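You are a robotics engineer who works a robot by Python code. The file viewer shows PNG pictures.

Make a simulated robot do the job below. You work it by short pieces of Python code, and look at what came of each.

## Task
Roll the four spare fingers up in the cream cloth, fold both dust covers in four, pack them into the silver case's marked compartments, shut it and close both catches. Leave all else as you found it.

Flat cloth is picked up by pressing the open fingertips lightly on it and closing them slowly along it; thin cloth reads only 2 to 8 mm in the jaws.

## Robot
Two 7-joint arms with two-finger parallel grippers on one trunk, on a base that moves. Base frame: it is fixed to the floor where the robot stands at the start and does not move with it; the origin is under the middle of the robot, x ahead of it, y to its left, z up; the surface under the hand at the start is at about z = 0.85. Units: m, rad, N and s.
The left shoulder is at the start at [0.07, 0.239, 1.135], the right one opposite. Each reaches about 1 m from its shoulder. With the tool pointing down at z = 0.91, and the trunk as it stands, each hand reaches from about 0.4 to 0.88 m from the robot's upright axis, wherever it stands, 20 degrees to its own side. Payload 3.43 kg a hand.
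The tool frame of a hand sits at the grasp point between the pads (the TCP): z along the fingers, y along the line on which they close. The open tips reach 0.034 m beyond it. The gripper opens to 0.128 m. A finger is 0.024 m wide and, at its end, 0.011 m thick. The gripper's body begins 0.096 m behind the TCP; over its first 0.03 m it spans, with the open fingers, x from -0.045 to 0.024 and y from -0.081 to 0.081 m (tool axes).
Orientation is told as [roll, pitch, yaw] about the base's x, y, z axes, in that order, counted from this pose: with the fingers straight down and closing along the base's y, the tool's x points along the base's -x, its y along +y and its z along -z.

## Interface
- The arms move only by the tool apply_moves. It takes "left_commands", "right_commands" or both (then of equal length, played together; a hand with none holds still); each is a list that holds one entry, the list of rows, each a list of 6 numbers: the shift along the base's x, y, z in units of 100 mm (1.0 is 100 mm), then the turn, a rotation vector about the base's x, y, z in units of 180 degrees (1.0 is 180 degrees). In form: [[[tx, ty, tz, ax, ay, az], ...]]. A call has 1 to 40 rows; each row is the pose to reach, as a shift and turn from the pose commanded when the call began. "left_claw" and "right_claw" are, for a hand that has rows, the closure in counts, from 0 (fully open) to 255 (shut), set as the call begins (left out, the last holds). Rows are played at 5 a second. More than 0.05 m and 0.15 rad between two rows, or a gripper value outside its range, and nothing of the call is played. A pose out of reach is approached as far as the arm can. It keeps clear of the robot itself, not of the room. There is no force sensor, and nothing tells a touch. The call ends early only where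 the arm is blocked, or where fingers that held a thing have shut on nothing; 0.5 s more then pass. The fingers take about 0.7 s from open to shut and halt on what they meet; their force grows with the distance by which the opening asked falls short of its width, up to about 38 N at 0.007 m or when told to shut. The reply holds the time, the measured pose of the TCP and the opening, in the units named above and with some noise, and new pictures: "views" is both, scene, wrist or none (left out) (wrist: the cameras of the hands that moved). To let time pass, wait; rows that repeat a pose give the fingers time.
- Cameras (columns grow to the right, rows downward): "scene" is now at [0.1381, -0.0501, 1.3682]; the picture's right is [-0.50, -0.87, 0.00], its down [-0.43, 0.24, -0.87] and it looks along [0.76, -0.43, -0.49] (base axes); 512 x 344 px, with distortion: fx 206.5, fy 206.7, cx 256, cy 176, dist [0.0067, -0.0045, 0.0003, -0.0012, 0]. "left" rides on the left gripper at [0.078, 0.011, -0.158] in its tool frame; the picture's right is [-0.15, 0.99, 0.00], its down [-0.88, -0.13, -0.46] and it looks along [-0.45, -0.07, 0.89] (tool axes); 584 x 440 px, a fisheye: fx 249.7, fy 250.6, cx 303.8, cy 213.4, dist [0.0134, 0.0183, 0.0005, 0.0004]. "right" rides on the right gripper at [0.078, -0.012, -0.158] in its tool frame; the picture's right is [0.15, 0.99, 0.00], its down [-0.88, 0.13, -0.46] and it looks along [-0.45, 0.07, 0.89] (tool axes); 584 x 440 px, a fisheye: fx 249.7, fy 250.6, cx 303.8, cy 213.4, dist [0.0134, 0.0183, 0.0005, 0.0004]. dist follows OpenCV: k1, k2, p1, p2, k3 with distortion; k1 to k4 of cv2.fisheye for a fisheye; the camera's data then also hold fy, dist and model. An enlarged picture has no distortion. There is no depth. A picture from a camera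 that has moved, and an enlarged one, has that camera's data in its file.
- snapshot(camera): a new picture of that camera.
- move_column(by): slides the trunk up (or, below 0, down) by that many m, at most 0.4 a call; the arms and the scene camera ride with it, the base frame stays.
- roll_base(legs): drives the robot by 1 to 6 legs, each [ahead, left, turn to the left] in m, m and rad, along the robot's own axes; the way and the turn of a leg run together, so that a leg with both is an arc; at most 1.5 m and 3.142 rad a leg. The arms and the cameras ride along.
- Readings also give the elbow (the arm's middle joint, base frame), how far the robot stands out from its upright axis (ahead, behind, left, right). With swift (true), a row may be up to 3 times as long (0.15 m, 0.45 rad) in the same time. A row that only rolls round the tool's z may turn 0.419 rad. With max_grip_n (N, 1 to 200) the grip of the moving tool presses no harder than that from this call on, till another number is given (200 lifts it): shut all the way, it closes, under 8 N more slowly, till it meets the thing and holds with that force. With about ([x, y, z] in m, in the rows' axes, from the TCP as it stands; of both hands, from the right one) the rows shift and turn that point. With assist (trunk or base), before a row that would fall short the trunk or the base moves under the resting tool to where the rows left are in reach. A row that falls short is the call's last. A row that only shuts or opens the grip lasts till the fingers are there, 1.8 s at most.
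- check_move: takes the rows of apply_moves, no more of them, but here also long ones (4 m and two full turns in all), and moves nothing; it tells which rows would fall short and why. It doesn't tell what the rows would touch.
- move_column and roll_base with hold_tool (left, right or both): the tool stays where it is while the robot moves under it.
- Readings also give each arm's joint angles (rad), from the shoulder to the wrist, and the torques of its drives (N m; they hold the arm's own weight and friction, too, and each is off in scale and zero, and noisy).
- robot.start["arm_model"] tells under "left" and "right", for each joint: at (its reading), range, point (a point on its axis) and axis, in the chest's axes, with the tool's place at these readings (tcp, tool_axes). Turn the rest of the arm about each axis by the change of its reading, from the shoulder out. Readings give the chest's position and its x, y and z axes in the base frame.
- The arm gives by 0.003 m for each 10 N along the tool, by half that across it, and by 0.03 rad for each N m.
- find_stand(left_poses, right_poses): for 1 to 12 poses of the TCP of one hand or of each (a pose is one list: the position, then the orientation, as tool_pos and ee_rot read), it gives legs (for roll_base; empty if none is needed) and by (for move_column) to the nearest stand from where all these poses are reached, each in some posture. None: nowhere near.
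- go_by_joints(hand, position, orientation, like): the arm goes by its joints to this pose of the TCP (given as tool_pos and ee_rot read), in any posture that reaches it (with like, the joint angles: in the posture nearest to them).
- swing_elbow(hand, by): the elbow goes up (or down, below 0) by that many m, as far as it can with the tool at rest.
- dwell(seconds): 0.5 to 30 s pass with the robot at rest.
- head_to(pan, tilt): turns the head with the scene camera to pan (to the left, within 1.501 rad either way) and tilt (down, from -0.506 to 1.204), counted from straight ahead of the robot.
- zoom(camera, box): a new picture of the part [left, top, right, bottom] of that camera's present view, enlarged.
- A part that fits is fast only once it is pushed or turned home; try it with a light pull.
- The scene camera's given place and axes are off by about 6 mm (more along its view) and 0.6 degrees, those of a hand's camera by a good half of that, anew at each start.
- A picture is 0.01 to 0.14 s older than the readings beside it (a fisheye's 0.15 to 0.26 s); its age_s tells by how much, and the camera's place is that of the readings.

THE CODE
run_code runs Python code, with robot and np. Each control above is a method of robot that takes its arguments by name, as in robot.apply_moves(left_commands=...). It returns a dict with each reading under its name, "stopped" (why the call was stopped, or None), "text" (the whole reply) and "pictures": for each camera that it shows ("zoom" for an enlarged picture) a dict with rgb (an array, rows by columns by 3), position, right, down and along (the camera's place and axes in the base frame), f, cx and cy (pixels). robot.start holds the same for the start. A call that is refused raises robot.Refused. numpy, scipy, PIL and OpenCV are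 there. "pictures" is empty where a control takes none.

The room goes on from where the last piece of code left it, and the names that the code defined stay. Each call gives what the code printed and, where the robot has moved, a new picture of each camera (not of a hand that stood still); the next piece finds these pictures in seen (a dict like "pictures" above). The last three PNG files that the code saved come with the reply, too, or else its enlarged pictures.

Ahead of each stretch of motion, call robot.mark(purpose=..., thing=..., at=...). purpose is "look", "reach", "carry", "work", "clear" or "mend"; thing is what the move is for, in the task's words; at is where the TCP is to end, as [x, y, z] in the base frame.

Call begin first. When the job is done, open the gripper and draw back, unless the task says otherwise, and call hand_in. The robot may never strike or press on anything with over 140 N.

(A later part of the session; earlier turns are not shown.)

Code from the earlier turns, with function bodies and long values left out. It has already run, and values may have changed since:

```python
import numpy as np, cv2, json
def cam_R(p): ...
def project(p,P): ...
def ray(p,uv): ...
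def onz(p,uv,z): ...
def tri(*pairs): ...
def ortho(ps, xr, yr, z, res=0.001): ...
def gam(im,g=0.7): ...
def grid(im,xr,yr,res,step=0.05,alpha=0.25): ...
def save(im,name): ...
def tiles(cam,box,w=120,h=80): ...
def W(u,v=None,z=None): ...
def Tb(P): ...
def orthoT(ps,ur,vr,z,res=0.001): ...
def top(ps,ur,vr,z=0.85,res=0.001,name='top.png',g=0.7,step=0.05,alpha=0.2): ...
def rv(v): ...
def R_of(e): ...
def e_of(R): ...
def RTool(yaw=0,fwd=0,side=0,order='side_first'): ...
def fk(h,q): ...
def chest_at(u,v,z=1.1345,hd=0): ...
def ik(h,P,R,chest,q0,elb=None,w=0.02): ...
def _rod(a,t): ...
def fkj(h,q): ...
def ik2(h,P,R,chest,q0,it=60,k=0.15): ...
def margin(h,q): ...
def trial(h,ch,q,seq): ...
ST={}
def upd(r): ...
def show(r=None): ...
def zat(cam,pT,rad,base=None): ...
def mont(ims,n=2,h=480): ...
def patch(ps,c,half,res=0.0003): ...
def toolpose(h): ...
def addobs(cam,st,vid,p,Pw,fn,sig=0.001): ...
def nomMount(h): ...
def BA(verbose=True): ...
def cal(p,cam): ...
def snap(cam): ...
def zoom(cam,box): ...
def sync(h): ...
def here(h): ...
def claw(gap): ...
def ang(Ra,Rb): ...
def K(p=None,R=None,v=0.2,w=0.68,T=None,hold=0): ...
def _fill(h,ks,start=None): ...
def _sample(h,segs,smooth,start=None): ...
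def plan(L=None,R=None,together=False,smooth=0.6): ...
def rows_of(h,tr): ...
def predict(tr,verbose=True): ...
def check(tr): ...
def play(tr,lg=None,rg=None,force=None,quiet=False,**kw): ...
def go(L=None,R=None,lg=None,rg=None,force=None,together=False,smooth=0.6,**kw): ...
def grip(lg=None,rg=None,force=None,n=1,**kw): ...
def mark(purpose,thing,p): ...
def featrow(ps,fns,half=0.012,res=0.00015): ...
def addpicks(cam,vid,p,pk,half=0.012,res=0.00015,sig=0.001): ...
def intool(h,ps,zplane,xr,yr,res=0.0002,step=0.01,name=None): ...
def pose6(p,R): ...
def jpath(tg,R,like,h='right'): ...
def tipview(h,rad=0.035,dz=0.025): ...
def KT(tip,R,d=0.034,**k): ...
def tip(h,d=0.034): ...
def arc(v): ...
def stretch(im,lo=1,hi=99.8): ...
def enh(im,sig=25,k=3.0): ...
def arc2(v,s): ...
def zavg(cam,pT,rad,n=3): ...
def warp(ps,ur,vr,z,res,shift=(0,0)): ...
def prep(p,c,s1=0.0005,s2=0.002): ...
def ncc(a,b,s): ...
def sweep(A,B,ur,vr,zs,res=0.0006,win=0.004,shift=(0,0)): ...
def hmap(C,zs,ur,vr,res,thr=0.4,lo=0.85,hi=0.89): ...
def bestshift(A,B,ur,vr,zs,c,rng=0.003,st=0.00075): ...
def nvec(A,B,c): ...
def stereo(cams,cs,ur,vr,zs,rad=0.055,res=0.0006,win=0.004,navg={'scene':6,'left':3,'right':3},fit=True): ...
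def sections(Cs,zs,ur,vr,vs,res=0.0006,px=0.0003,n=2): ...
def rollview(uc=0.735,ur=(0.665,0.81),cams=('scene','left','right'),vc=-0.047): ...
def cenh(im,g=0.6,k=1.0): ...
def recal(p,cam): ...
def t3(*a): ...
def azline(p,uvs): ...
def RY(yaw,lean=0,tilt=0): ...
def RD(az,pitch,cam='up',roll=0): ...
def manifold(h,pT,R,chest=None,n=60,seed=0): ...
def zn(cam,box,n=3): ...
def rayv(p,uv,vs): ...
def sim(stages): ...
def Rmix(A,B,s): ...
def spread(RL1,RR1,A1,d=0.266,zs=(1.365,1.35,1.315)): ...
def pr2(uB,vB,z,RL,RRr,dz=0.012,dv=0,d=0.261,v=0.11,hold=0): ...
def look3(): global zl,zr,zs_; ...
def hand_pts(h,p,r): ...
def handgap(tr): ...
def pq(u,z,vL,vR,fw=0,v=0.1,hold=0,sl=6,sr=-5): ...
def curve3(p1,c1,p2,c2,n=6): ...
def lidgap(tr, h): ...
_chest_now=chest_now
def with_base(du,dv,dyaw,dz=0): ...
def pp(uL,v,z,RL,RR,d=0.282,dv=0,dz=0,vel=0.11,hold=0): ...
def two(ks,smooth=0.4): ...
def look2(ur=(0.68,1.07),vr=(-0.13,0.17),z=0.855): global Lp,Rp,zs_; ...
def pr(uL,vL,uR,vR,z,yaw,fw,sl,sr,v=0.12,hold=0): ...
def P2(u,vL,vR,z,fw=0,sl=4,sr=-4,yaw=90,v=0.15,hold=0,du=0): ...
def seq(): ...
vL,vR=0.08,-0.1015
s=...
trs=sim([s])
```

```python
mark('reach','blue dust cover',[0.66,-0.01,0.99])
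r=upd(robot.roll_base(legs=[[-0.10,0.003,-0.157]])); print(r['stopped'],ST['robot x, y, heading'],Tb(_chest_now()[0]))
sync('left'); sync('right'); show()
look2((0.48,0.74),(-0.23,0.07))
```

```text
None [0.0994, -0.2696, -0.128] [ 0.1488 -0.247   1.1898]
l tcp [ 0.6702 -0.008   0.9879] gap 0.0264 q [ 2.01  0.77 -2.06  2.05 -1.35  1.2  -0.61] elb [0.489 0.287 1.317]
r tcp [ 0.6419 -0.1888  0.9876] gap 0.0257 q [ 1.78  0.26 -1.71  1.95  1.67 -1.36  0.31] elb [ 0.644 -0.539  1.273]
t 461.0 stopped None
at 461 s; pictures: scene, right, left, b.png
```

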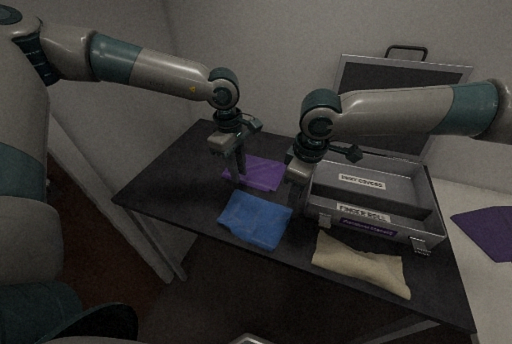

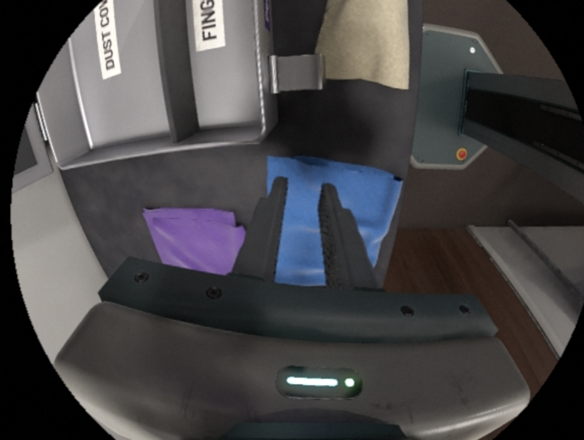

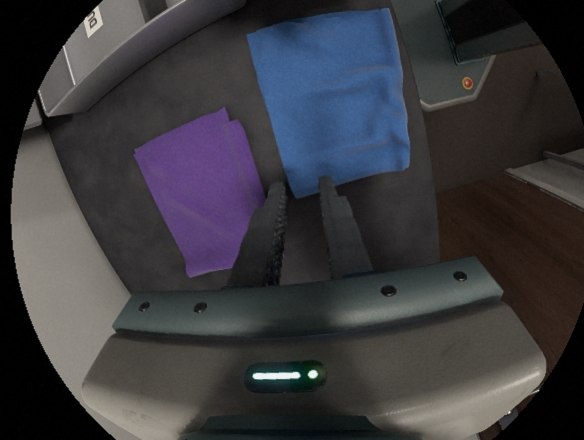

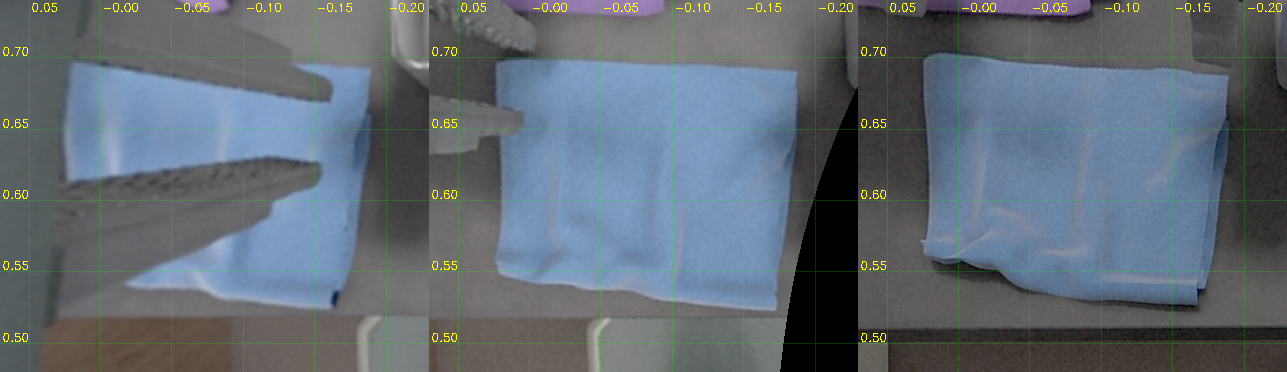

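```python
a=zavg('right',[0.545,-0.165,0.855],0.04,3); b=zavg('scene',[0.545,-0.16,0.855],0.04,4); c=zavg('scene',[0.56,0.0,0.855],0.04,4); d=zavg('left',[0.56,0.0,0.855],0.05,3)
save(mont([gam(x['rgb'],0.55) for x in(a,b,c,d)],2,420),'a.png')
ims=[top([a],(0.50,0.60),(-0.21,-0.12),0.853,0.0002,None,g=0.55,step=0.01),top([b],(0.50,0.60),(-0.21,-0.12),0.853,0.0002,None,g=0.55,step=0.01),top([d],(0.51,0.61),(-0.04,0.05),0.857,0.0002,None,g=0.55,step=0.01)]
save(mont(ims,3,500),'b.png')
```

```text
at 461 s; pictures: a.png, b.png
```

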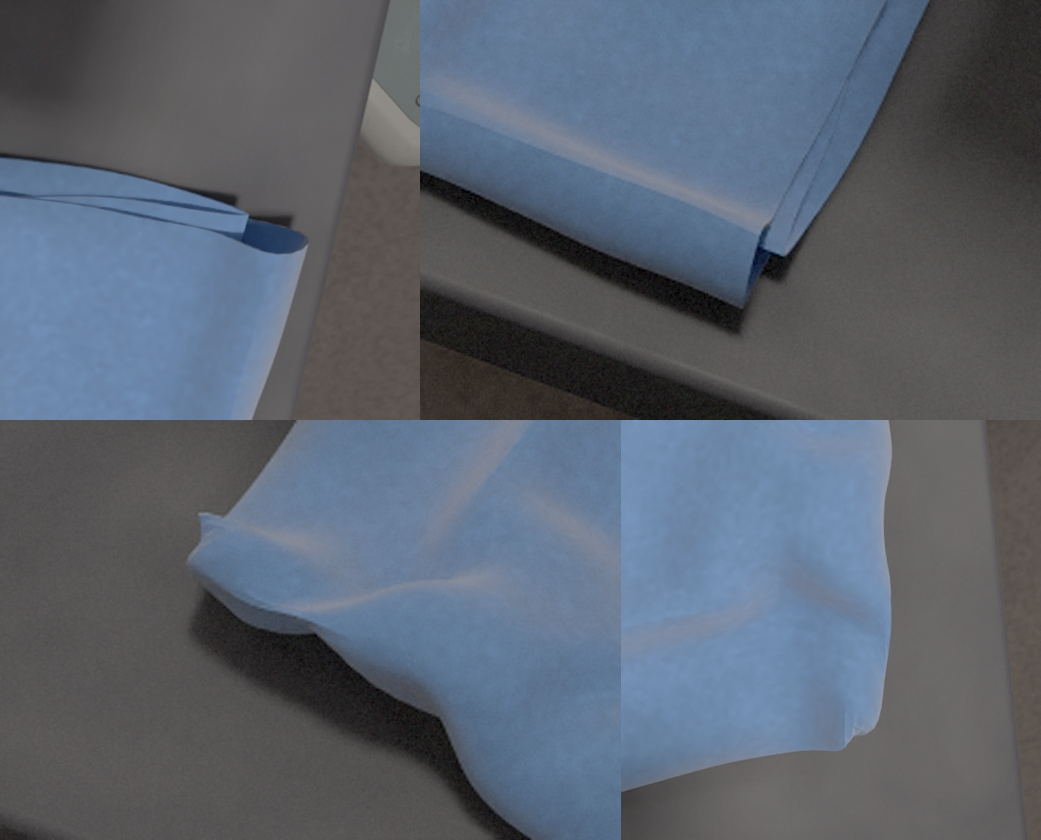

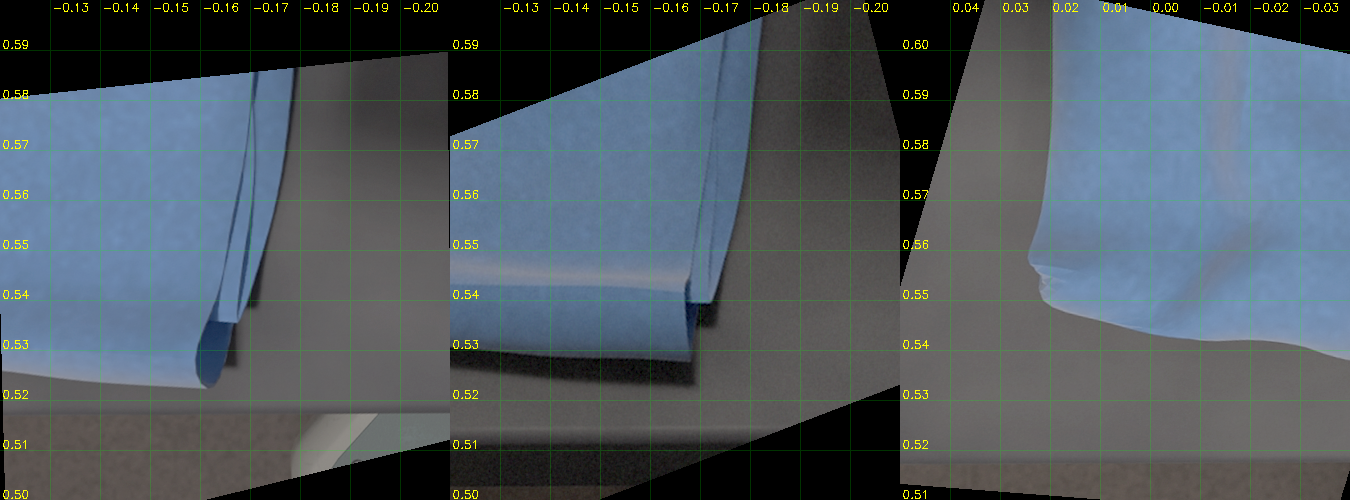

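```python
RLb=RTool(87,0,4); RRb=RTool(87,0,-4)
def pb(du,z,v=0.15,hold=0): return KT([0.555+du,0.004,z],RLb,v=v,hold=hold),KT([0.544+du,-0.161,z],RRb,v=v,hold=hold)
s=two([pb(0.012,0.91),pb(0,0.876,0.1)],smooth=0.5)
trs=sim([s]); print(handgap(trs[0]).min(),lidgap(trs[0],'right').min())
mark('reach','blue dust cover',[0.555,0.004,0.885])
play(trs[0],lg=0.044,rg=0.050,force=200)
a=tipview('right',0.05); b=tipview('left',0.05); c=zavg('scene',[0.55,-0.08,0.865],0.11,3)
print(type(a))
f_=lambda x: x if isinstance(x,np.ndarray) else gam(x['rgb'],0.55)
save(mont([f_(a),f_(b),f_(c)],3,420),'a.png')
```

```text
0 l rows 9 err 0.000 margin 0.14(q4) elb vmax 0.33 zmin 1.24 q [ 1.82  0.91 -2.03  2.37 -1.64  1.21 -0.24]
0 r rows 9 err 0.000 margin 0.40(q4) elb vmax -0.49 zmin 1.22 q [ 1.65  0.15 -1.78  2.12  1.5  -1.3   0.5 ]
   arms min dist 0.115  tips dist 0.165..0.178
0.039 0.048
l at [0.554  0.0063 0.9104] err mm [-1.  -0.1  0.5] 0.005 gap 0.0442 elb [0.46 0.32 1.28] q [ 1.93  0.88 -2.18  2.39 -1.64  1.12 -0.23] t 463.3
r at [ 0.543  -0.1633  0.9101] err mm [-1.   0.1  0.2] 0.003 gap 0.0498 elb [ 0.65 -0.49  1.22] q [ 1.66  0.14 -1.78  2.12  1.5  -1.29  0.52] t 463.3
<class 'dict'>
at 463 s; pictures: scene, right, left, a.png
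```

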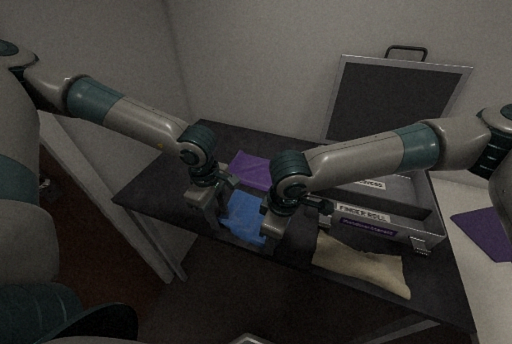

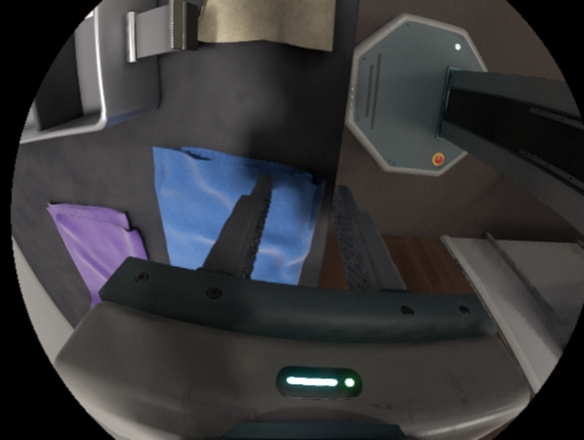

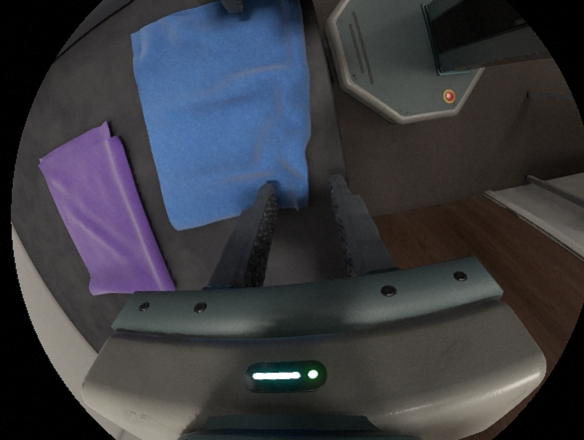

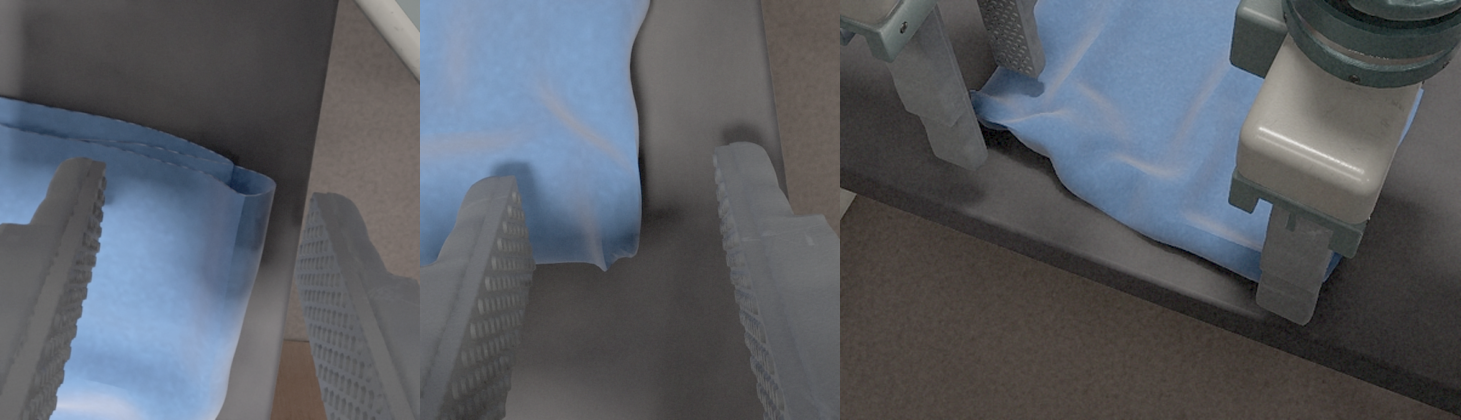

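```python
def pb2(uL,uR,z,v=0.15,hold=0): return KT([uL,0.004,z],RLb,v=v,hold=hold),KT([uR,-0.162,z],RRb,v=v,hold=hold)
s=two([pb2(0.558,0.545,0.8515,0.06,hold=0.3),pb2(0.577,0.567,0.8515,0.04)],smooth=0.3)
trs=sim([s])
play(trs[0])
a=tipview('right',0.05); b=tipview('left',0.05)
save(mont([f_(a),f_(b)],2,420),'a.png')
```

```text
0 l rows 8 err 0.000 margin 0.14(q4) elb vmax 0.33 zmin 1.23 q [ 1.76  0.89 -2.04  2.29 -1.68  1.19 -0.28]
0 r rows 8 err 0.000 margin 0.40(q4) elb vmax -0.49 zmin 1.20 q [ 1.6   0.17 -1.8   2.05  1.46 -1.29  0.43]
   arms min dist 0.115  tips dist 0.166..0.167
l at [0.5755 0.0065 0.8863] err mm [-1.5  0.1  0.9] 0.005 gap 0.0442 elb [0.47 0.32 1.25] q [ 1.83  0.87 -2.13  2.31 -1.68  1.13 -0.27] t 465.4
r at [ 0.5656 -0.1646  0.8878] err mm [-1.4 -0.2  2.4] 0.006 gap 0.0498 elb [ 0.66 -0.5   1.2 ] q [ 1.62  0.16 -1.82  2.06  1.47 -1.27  0.45] t 465.4
at 465 s; pictures: scene, right, left, a.png
```

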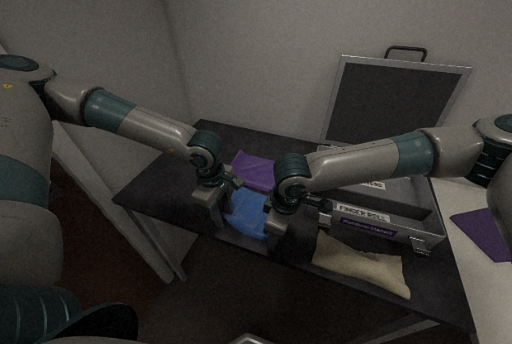

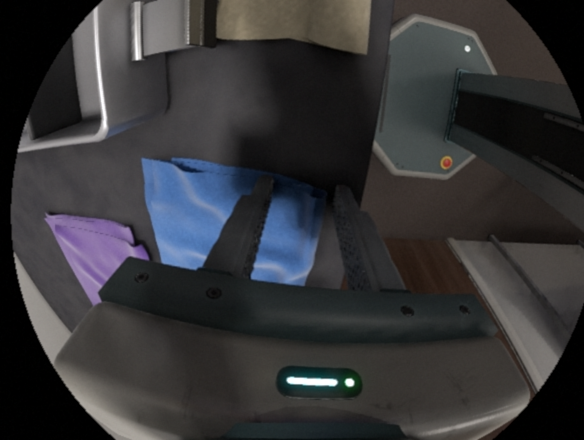

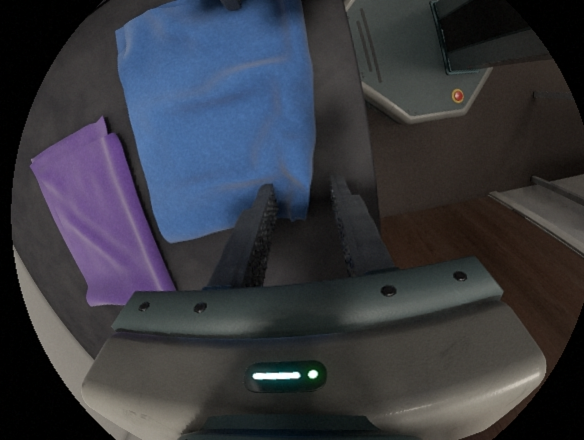

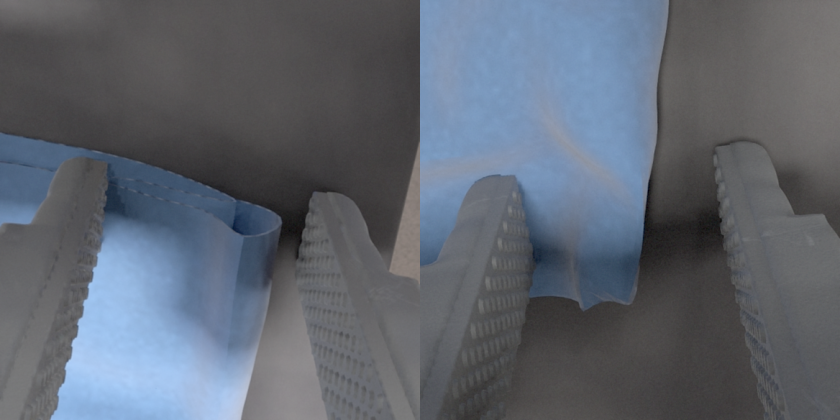

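```python
grip(0,0,force=30,n=4)
a=tipview('right',0.04); b=tipview('left',0.04); c=zavg('scene',[0.59,-0.08,0.865],0.12,3)
save(mont([f_(a),f_(b),f_(c)],3,420),'a.png')
```

```text
l at [0.5763 0.0056 0.8867] err mm [-0.7 -0.8  1.3] 0.001 gap 0.003 elb [0.47 0.32 1.25] q [ 1.83  0.87 -2.12  2.31 -1.67  1.13 -0.27] t 467.7
r at [ 0.5663 -0.1647  0.8879] err mm [-0.7 -0.3  2.5] 0.006 gap 0.0112 elb [ 0.65 -0.5   1.21] q [ 1.63  0.16 -1.83  2.06  1.47 -1.26  0.45] t 467.7
at 468 s; pictures: scene, right, left, a.png
```

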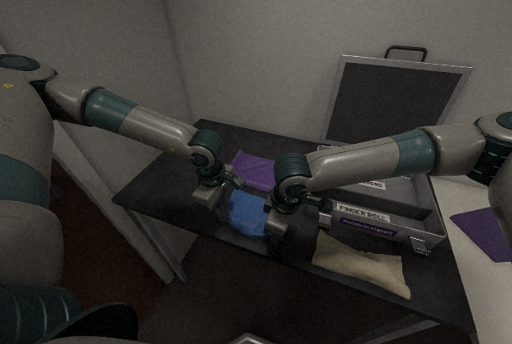

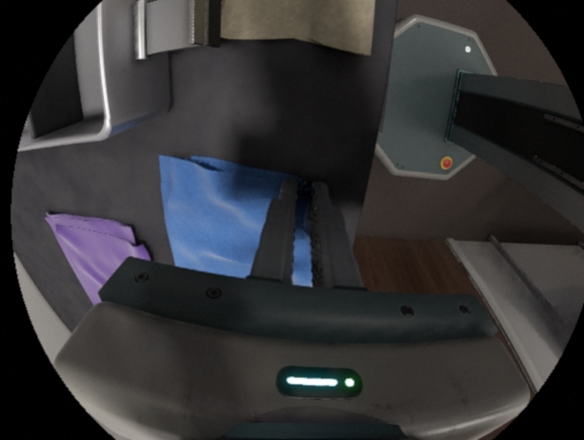

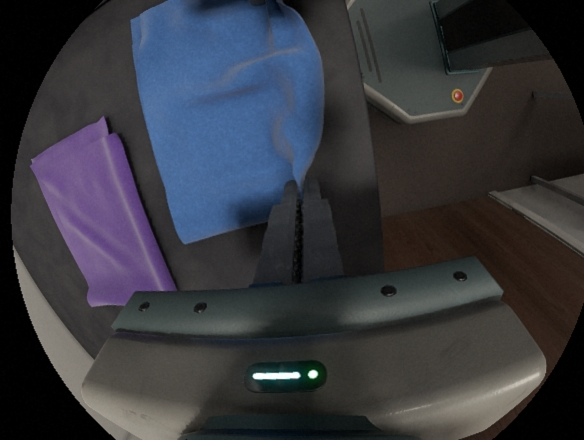

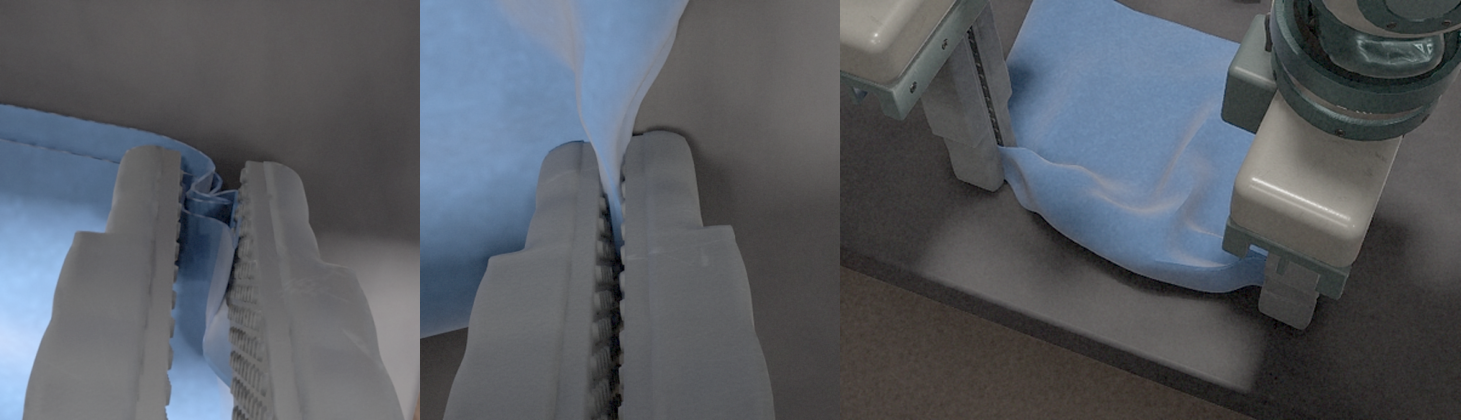

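```python
mark('carry','blue dust cover',[0.95,-0.25,0.9])
s=two([(KT([0.583,0.005,0.902],RLb,v=0.08),KT([0.573,-0.163,0.902],RRb,v=0.08))],smooth=0.4)
play(sim([s])[0])
a=tipview('right',0.05); b=tipview('left',0.05); c=zavg('scene',[0.59,-0.08,0.885],0.12,3)
save(mont([f_(a),f_(b),f_(c)],3,420),'a.png')
```

```text
0 l rows 6 err 0.000 margin 0.22(q4) elb vmax 0.33 zmin 1.24 q [ 1.85  0.9  -1.98  2.29 -1.55  1.25 -0.33]
0 r rows 6 err 0.000 margin 0.46(q4) elb vmax -0.50 zmin 1.21 q [ 1.69  0.18 -1.75  2.05  1.58 -1.31  0.4 ]
   arms min dist 0.116  tips dist 0.166..0.168
l at [0.5823 0.0071 0.9363] err mm [-0.7 -0.2  0.4] 0.003 gap 0.0026 elb [0.46 0.32 1.28] q [ 1.94  0.89 -2.08  2.31 -1.53  1.18 -0.33] t 469.3
r at [ 0.5722 -0.165   0.9364] err mm [-0.8  0.4  0.5] 0.002 gap 0.0112 elb [ 0.65 -0.5   1.24] q [ 1.7   0.18 -1.75  2.06  1.58 -1.3   0.41] t 469.3
at 469 s; pictures: scene, right, left, a.png
```

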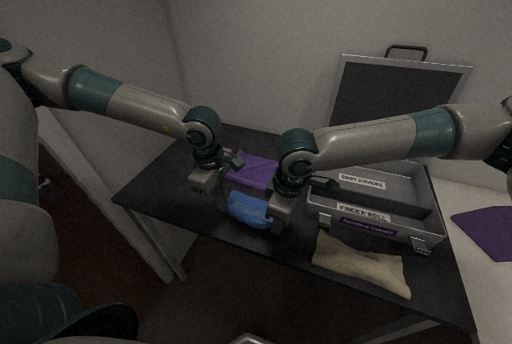

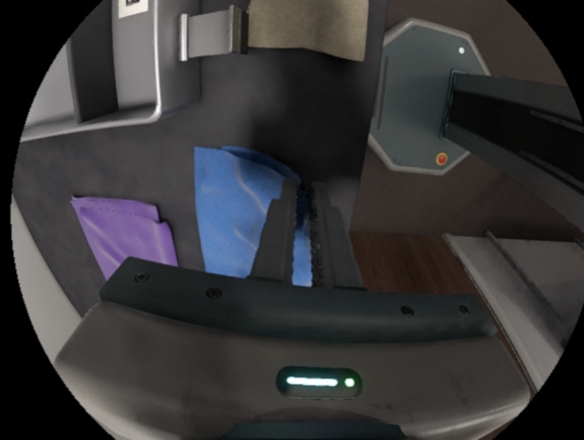

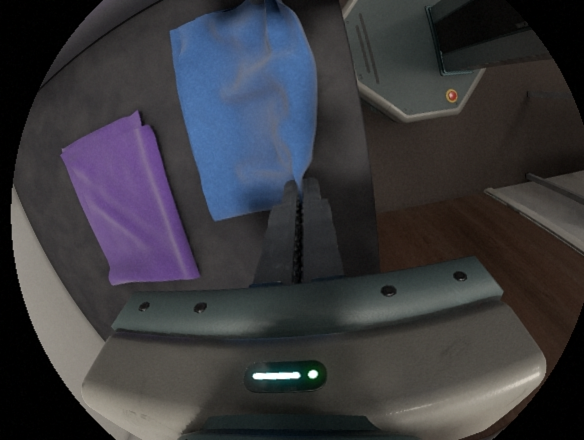

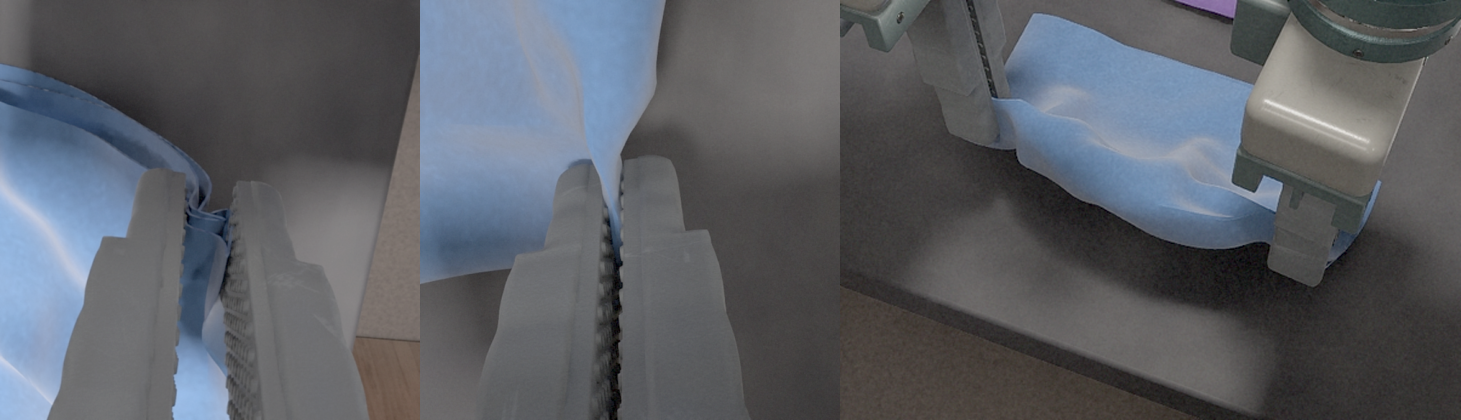

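```python
def pc(u,vL,z,fw=0,d=0.171,yaw=92.3,v=0.18,hold=0,sl=4,sr=-4):
    a=np.radians(yaw-90); return KT([u,vL,z],RTool(yaw,fw,sl),v=v,hold=hold),KT([u+d*np.sin(a),vL-d*np.cos(a),z],RTool(yaw,fw,sr),v=v,hold=hold)
sA=two([pc(0.61,0.005,0.985,yaw=88,v=0.15),pc(0.655,-0.005,1.085,yaw=90),pc(0.715,-0.20,1.095,v=0.22),pc(0.733,-0.258,1.085,v=0.15)],smooth=0.6)
sB=two([pc(0.745,-0.258,1.018,-2,v=0.12),pc(0.81,-0.257,0.977,-7,v=0.1),pc(0.855,-0.256,0.927,-11,v=0.09),pc(0.888,-0.255,0.893,-14,v=0.08),pc(0.921,-0.254,0.872,-15,v=0.06)],smooth=0.4)
trs=sim([sA,sB])
for t in trs: print(handgap(t).min(),lidgap(t,'right').min(),lidgap(t,'left'))
```

```text
0 l rows 16 err 0.000 margin 0.22(q4) elb vmax 0.33 zmin 1.27 q [ 2.01  0.18 -1.76  1.51 -1.11  1.44 -0.32]
0 r rows 16 err 0.000 margin 0.36(q6) elb vmax -0.50 zmin 1.24 q [ 1.9   0.74 -1.6   1.77  1.88 -1.65 -0.51]
   arms min dist 0.118  tips dist 0.168..0.171
1 l rows 19 err 0.000 margin 0.45(q2) elb vmax 0.07 zmin 1.20 q [ 1.62  0.05 -1.85  1.07 -1.58  1.15 -0.55]
1 r rows 19 err 0.000 margin 0.37(q6) elb vmax -0.67 zmin 1.17 q [ 1.54  0.59 -1.67  1.37  1.41 -1.22 -0.74]
   arms min dist 0.121  tips dist 0.171..0.171
0.042 0.092 [0.228 0.227 0.226 0.228 0.233 0.241 0.25  0.246 0.223 0.199 0.181 0.169 0.163 0.16  0.159 0.16 ]
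0.044 0.033 [0.156 0.138 0.116 0.096 0.084 0.075 0.065 0.055 0.044 0.034 0.026 0.02  0.018 0.02  0.021 0.017 0.016 0.015 0.015]
at 469 s; pictures: none, as the robot has not moved
```

```python
play(trs[0])
a=tipview('right',0.12); b=tipview('left',0.12); c=zavg('scene',[0.735,-0.34,1.01],0.15,3)
save(mont([f_(a),f_(b),f_(c)],3,420),'a.png')
```

```text
l at [ 0.7326 -0.2593  1.1209] err mm [-0.4 -3.7  2. ] 0.004 gap 0.0026 elb [0.58 0.06 1.38] q [ 2.06  0.18 -1.83  1.53 -1.05  1.38 -0.34] t 473.1
r at [ 0.7391 -0.4338  1.1193] err mm [-0.7 -2.5  0.4] 0.007 gap 0.0112 elb [ 0.56 -0.73  1.29] q [ 1.87  0.75 -1.55  1.78  1.87 -1.67 -0.49] t 473.1
at 473 s; pictures: scene, right, left, a.png
```

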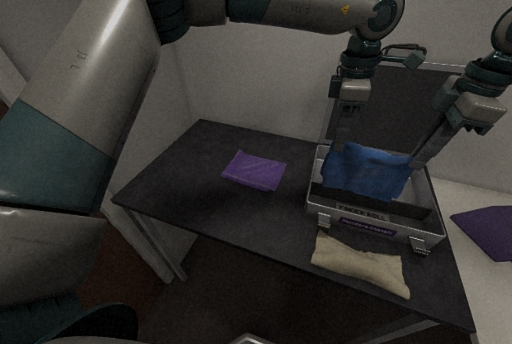

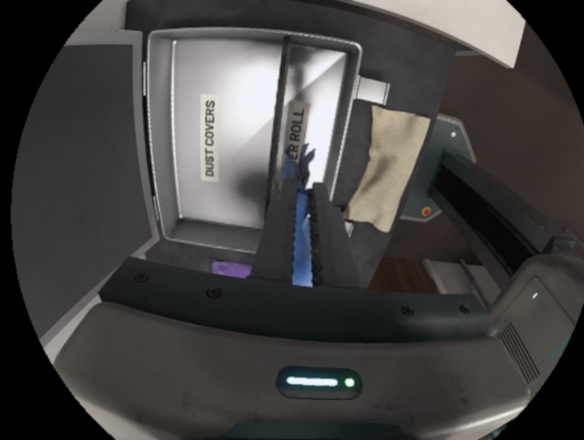

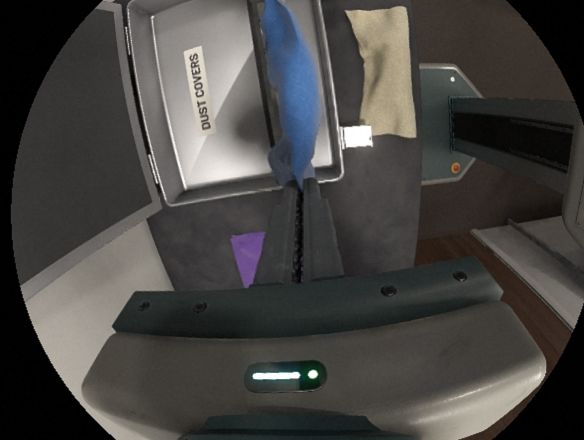

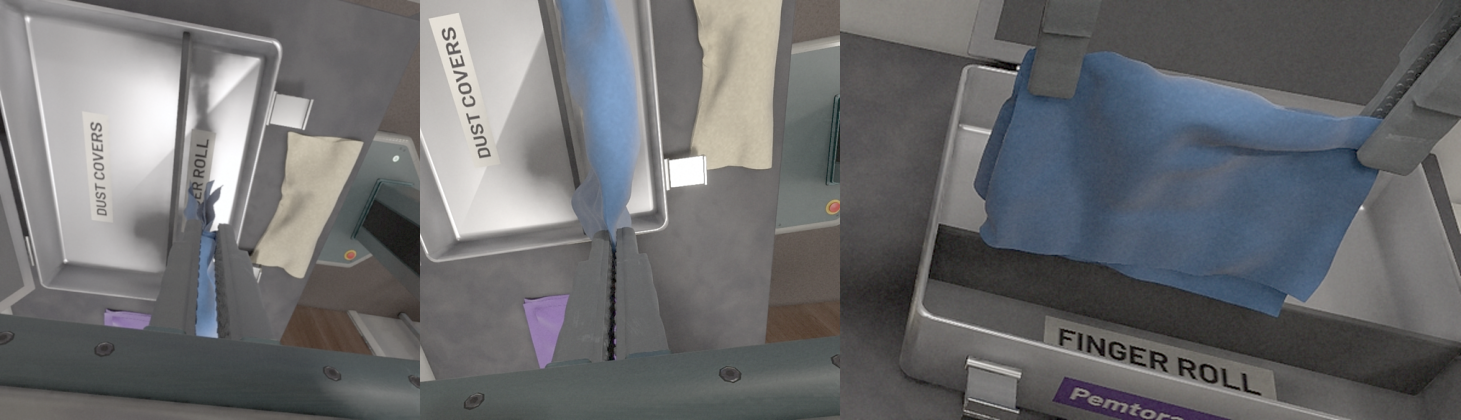

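```python
print(c['rgb'].shape)
Rp=snap('right'); Lp=snap('left')
ims=[top([Rp],(0.60,1.02),(-0.61,-0.19),0.923,0.0007,None,g=0.8),top([Rp],(0.60,1.02),(-0.61,-0.19),0.856,0.0007,None,g=0.8),top([Lp],(0.60,1.02),(-0.61,-0.19),0.923,0.0007,None,g=0.8)]
save(mont(ims,3,600),'b.png')
```

```text
(346, 512, 3)
at 473 s; pictures: b.png
```

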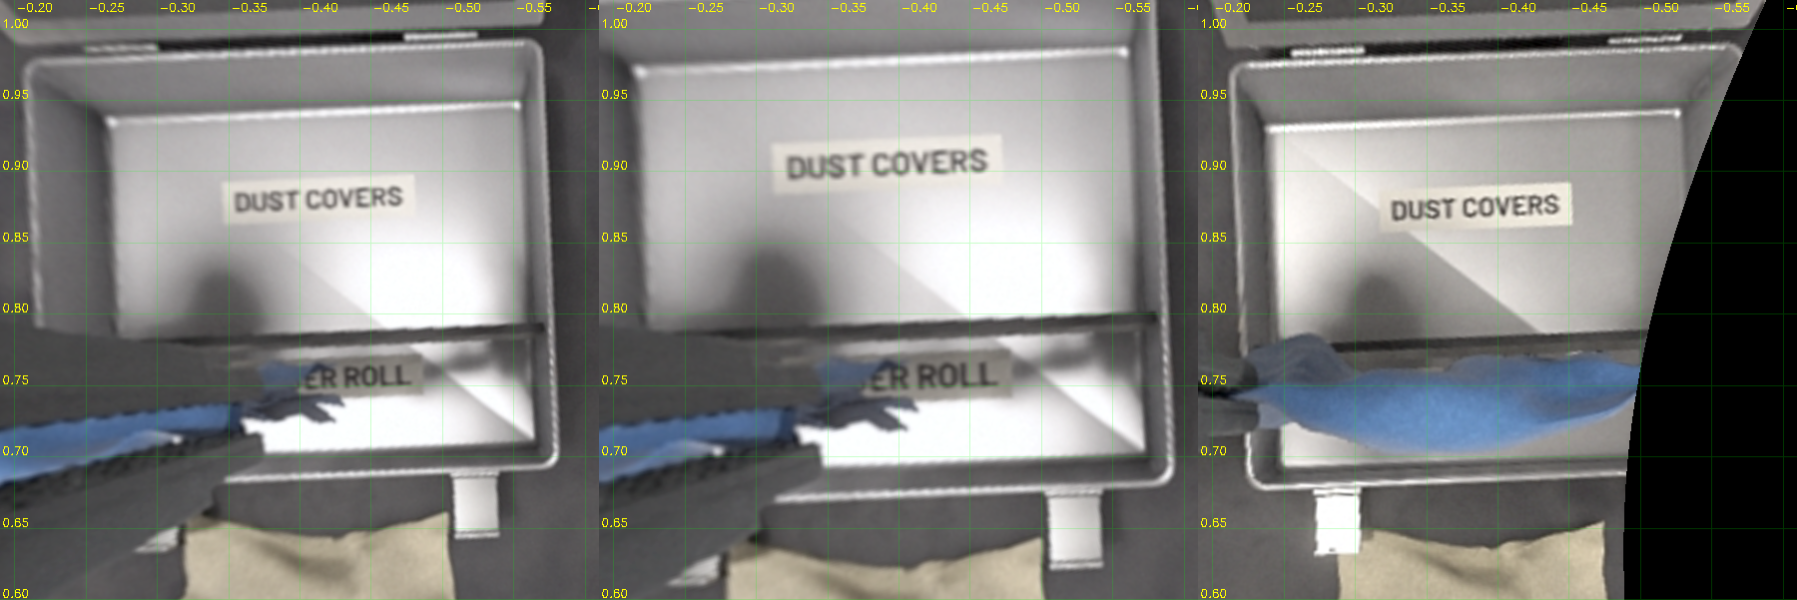

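```python
def onu(p,uv,u):
    d=Tb(ray(p,uv)[0]); o=Tb(p['position']); return (o+d*(u-o[0])/d[0]).round(3)
for uv,u in(((119,200),0.73),((112,156),0.75),((362,260),0.755),((383,248),0.735),((230,220),0.735)): print(onu(c,uv,u))
```

```text
[ 0.73  -0.258  0.952]
[ 0.75  -0.243  0.98 ]
[ 0.755 -0.452  0.931]
[ 0.735 -0.449  0.968]
[ 0.735 -0.343  0.957]
at 473 s; pictures: none, as the robot has not moved
```

```python
sB=two([pc(0.747,-0.257,1.022,-2,v=0.12),pc(0.812,-0.256,0.980,-7,v=0.1),pc(0.858,-0.255,0.930,-11,v=0.09),pc(0.893,-0.254,0.896,-14,v=0.08),pc(0.927,-0.253,0.871,-16,v=0.06)],smooth=0.4)
trs=sim([sB]); print(lidgap(trs[0],'right').min(),lidgap(trs[0],'left').min())
play(trs[0])
a=tipview('right',0.12); b=tipview('left',0.14); c=zavg('scene',[0.88,-0.34,0.88],0.15,3)
save(mont([f_(a),f_(b),f_(c)],3,420),'a.png')
```

```text
0 l rows 19 err 0.000 margin 0.45(q2) elb vmax 0.06 zmin 1.20 q [ 1.63  0.05 -1.89  1.07 -1.57  1.11 -0.54]
0 r rows 19 err 0.000 margin 0.34(q6) elb vmax -0.67 zmin 1.17 q [ 1.52  0.58 -1.65  1.37  1.38 -1.22 -0.74]
   arms min dist 0.121  tips dist 0.171..0.171
0.03 0.014
l at [ 0.9169 -0.2546  0.9054] err mm [-0.7 -3.9  1.8] 0.009 gap 0.003 elb [0.63 0.   1.23] q [ 1.7   0.04 -2.02  1.09 -1.44  1.02 -0.53] t 477.7
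r at [ 0.9235 -0.4291  0.9042] err mm [-1.1 -2.9  0.6] 0.011 gap 0.0112 elb [ 0.61 -0.68  1.18] q [ 1.55  0.6  -1.69  1.39  1.41 -1.2  -0.73] t 477.7
at 478 s; pictures: scene, right, left, a.png
```

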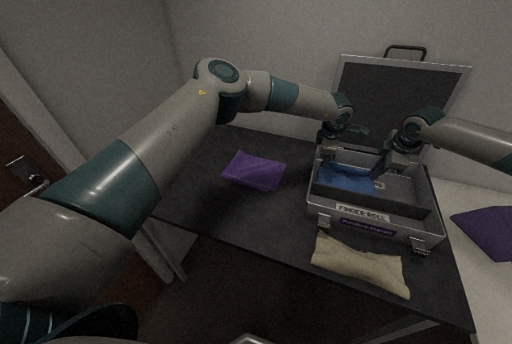

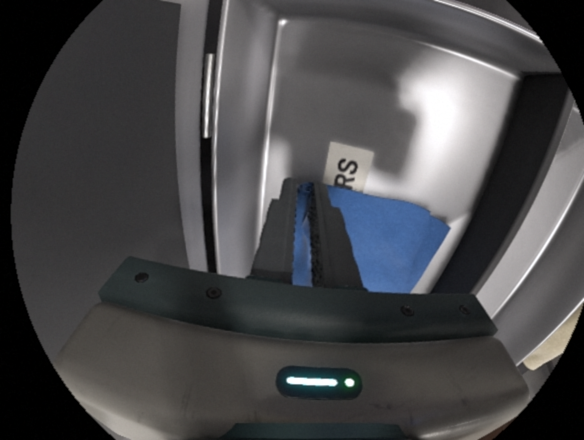

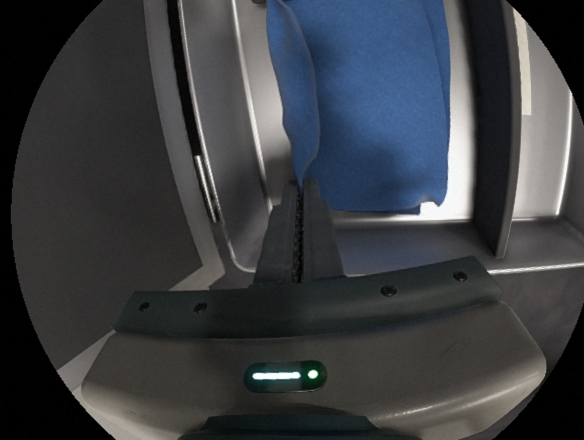

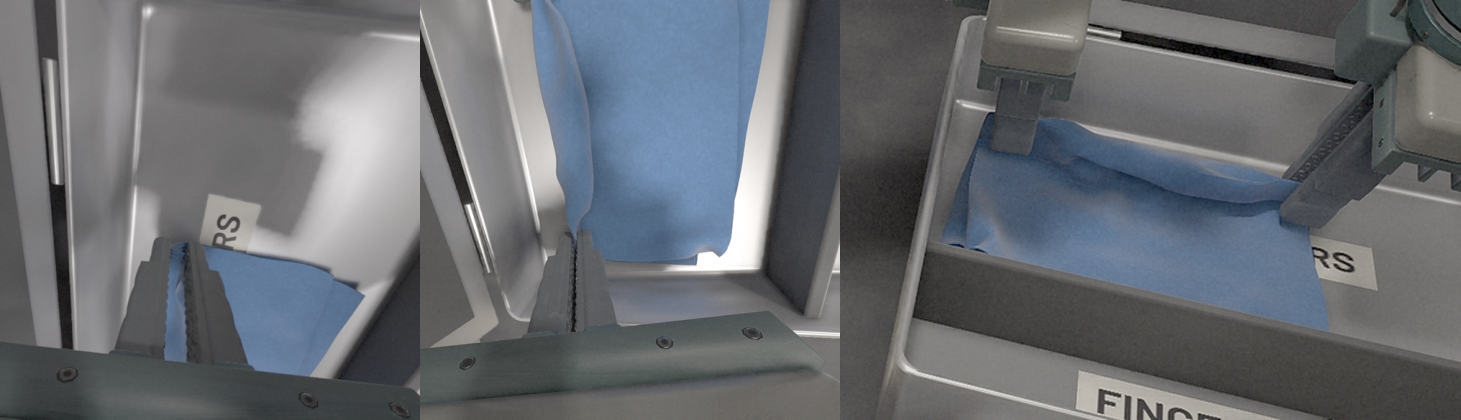

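```python
Rp=snap('right'); Lp=snap('left')
ims=[top([p],(0.76,1.0),(-0.48,-0.2),0.86,0.0005,None,g=0.6,step=0.02) for p in(Rp,Lp,c)]
save(mont(ims,3,480),'b.png')
```

```text
at 478 s; pictures: b.png
```

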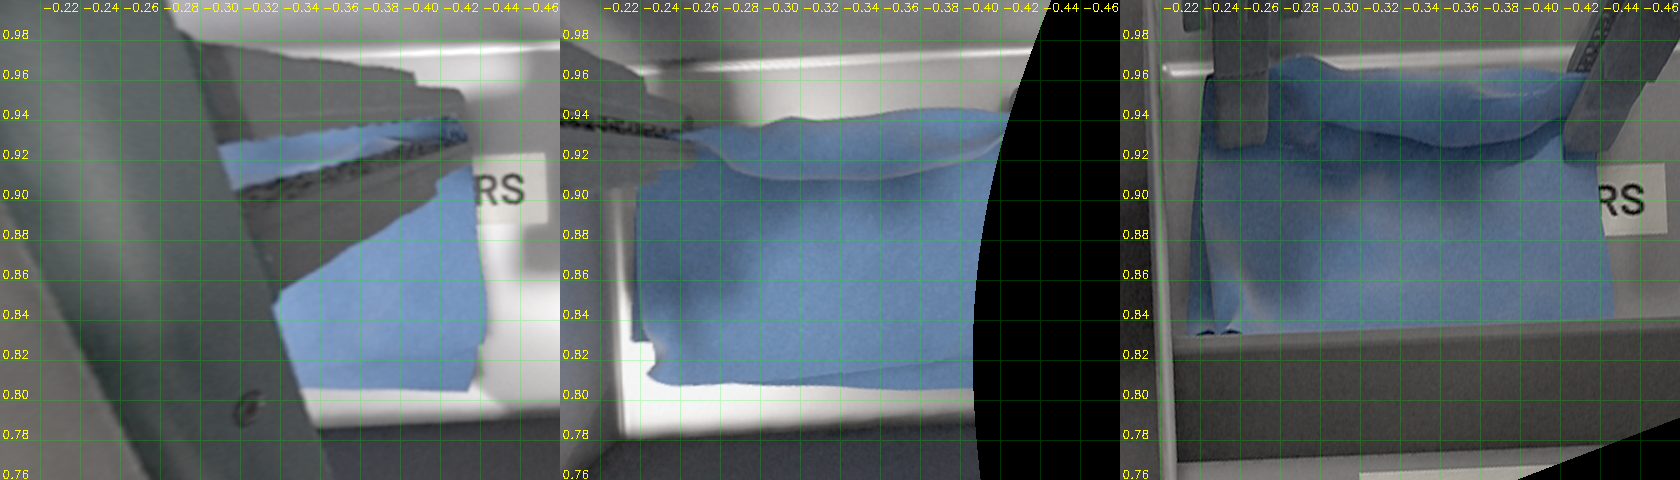

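```python
s=two([pc(0.927,-0.253,0.871,-16,hold=0.3),pc(0.945,-0.258,0.888,-19,d=0.161,v=0.05),pc(0.944,-0.26,0.91,-19,d=0.161,v=0.08),pc(0.905,-0.255,0.975,-10,d=0.171,v=0.15)],smooth=0.3)
trs=sim([s]); print(lidgap(trs[0],'right'),lidgap(trs[0],'left'),handgap(trs[0]).min())
```

```text
0 l rows 10 err 0.000 margin 0.43(q2) elb vmax 0.01 zmin 1.22 q [ 1.77  0.05 -1.83  1.04 -1.37  1.3  -0.62]
0 r rows 10 err 0.000 margin 0.56(q6) elb vmax -0.67 zmin 1.17 q [ 1.66  0.58 -1.59  1.35  1.56 -1.44 -0.79]
   arms min dist 0.111  tips dist 0.161..0.171
[0.03  0.03  0.028 0.025 0.025 0.021 0.028 0.044 0.054 0.056] [0.014 0.014 0.015 0.019 0.023 0.025 0.025 0.035 0.051 0.056] 0.034
at 478 s; pictures: none, as the robot has not moved
```

```python
mark('clear','blue dust cover',[0.90,-0.255,1.01])
play(trs[0],lg=0.018,rg=0.021,force=200)
Rp=snap('right'); Lp=snap('left'); c=zavg('scene',[0.88,-0.34,0.88],0.15,3)
ims=[top([p],(0.76,1.0),(-0.48,-0.2),0.86,0.0005,None,g=0.6,step=0.02) for p in(Rp,Lp)]+[f_(c)]
save(mont(ims,3,440),'b.png')
```

```text
l at [ 0.8984 -0.2531  1.0086] err mm [-0.7 -0.5  0.2] 0.002 gap 0.0178 elb [0.62 0.   1.29] q [ 1.84  0.04 -1.94  1.07 -1.26  1.23 -0.62] t 481.3
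r at [ 0.9055 -0.4289  1.0085] err mm [-0.5 -0.6  0.1] 0.002 gap 0.0211 elb [ 0.61 -0.67  1.23] q [ 1.7   0.59 -1.64  1.37  1.58 -1.42 -0.77] t 481.3
at 481 s; pictures: scene, right, left, b.png
```

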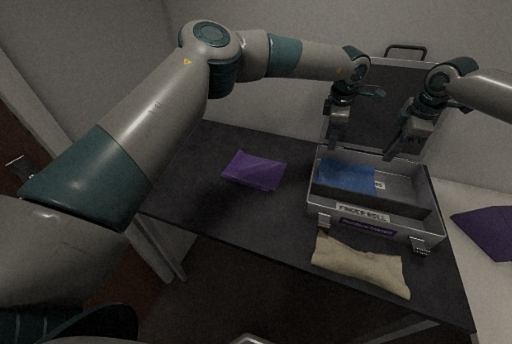

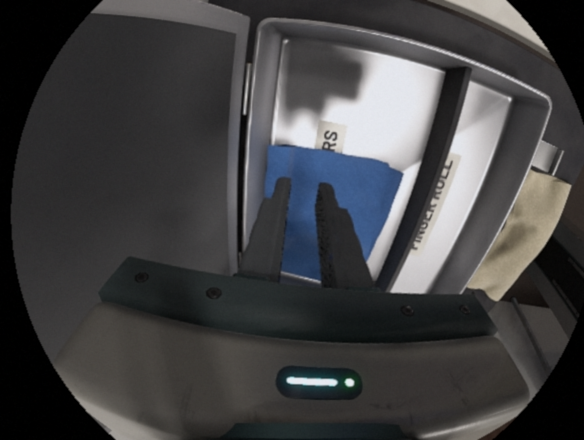

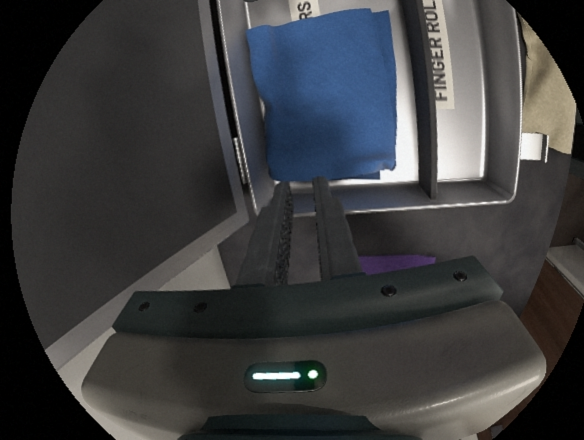

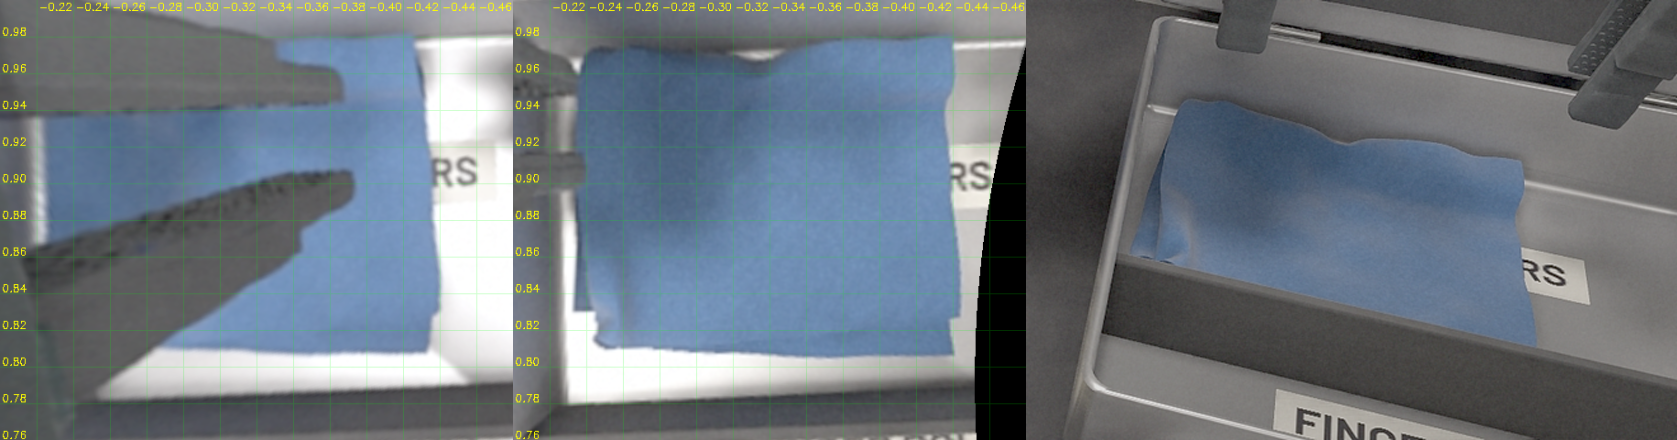

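```python
RLp=RTool(90,0,4); RRp=RTool(90,0,-4)
def pb3(du,dv,z,v=0.15,hold=0): return KT([0.749+du,0.083+dv,z],RLp,v=v,hold=hold),KT([0.745+du,-0.098+dv,z],RRp,v=v,hold=hold)
s=two([pb3(0.035,-0.06,0.975,0.22),pb3(0.003,0,0.925,0.18),pb3(0,0,0.882,0.12)],smooth=0.6)
trs=sim([s]); print(lidgap(trs[0],'right').min(),lidgap(trs[0],'left').min(),handgap(trs[0]).min())
mark('reach','purple dust cover',[0.749,0.083,0.886])
play(trs[0],lg=0.039,rg=0.046,force=200)
a=tipview('right',0.05); b=tipview('left',0.05)
ims=[top([a],(0.70,0.80),(-0.14,-0.05),0.854,0.00025,None,g=0.55,step=0.01),top([b],(0.70,0.80),(0.04,0.13),0.857,0.00025,None,g=0.55,step=0.01)]
save(mont([f_(a),f_(b)]+ims,4,400),'a.png')
```

```text
0 l rows 14 err 0.000 margin 0.44(q2) elb vmax 0.31 zmin 1.23 q [ 1.74  0.84 -1.93  1.7  -1.43  1.28 -0.81]
0 r rows 14 err 0.000 margin 0.43(q2) elb vmax -0.44 zmin 1.19 q [ 1.57  0.03 -1.68  1.38  1.6  -1.4  -0.17]
   arms min dist 0.121  tips dist 0.171..0.181
0.046 0.048 0.044
l at [0.7486 0.0845 0.9162] err mm [-0.4 -0.8  0.3] 0.001 gap 0.0389 elb [0.49 0.3  1.26] q [ 1.84  0.81 -2.07  1.72 -1.38  1.2  -0.81] t 485.3
r at [ 0.7442 -0.1005  0.9162] err mm [-0.8 -0.1  0.3] 0.004 gap 0.0462 elb [ 0.65 -0.44  1.19] q [ 1.58  0.04 -1.68  1.4   1.6  -1.4  -0.16] t 485.3
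at 485 s; pictures: scene, right, left, a.png
```

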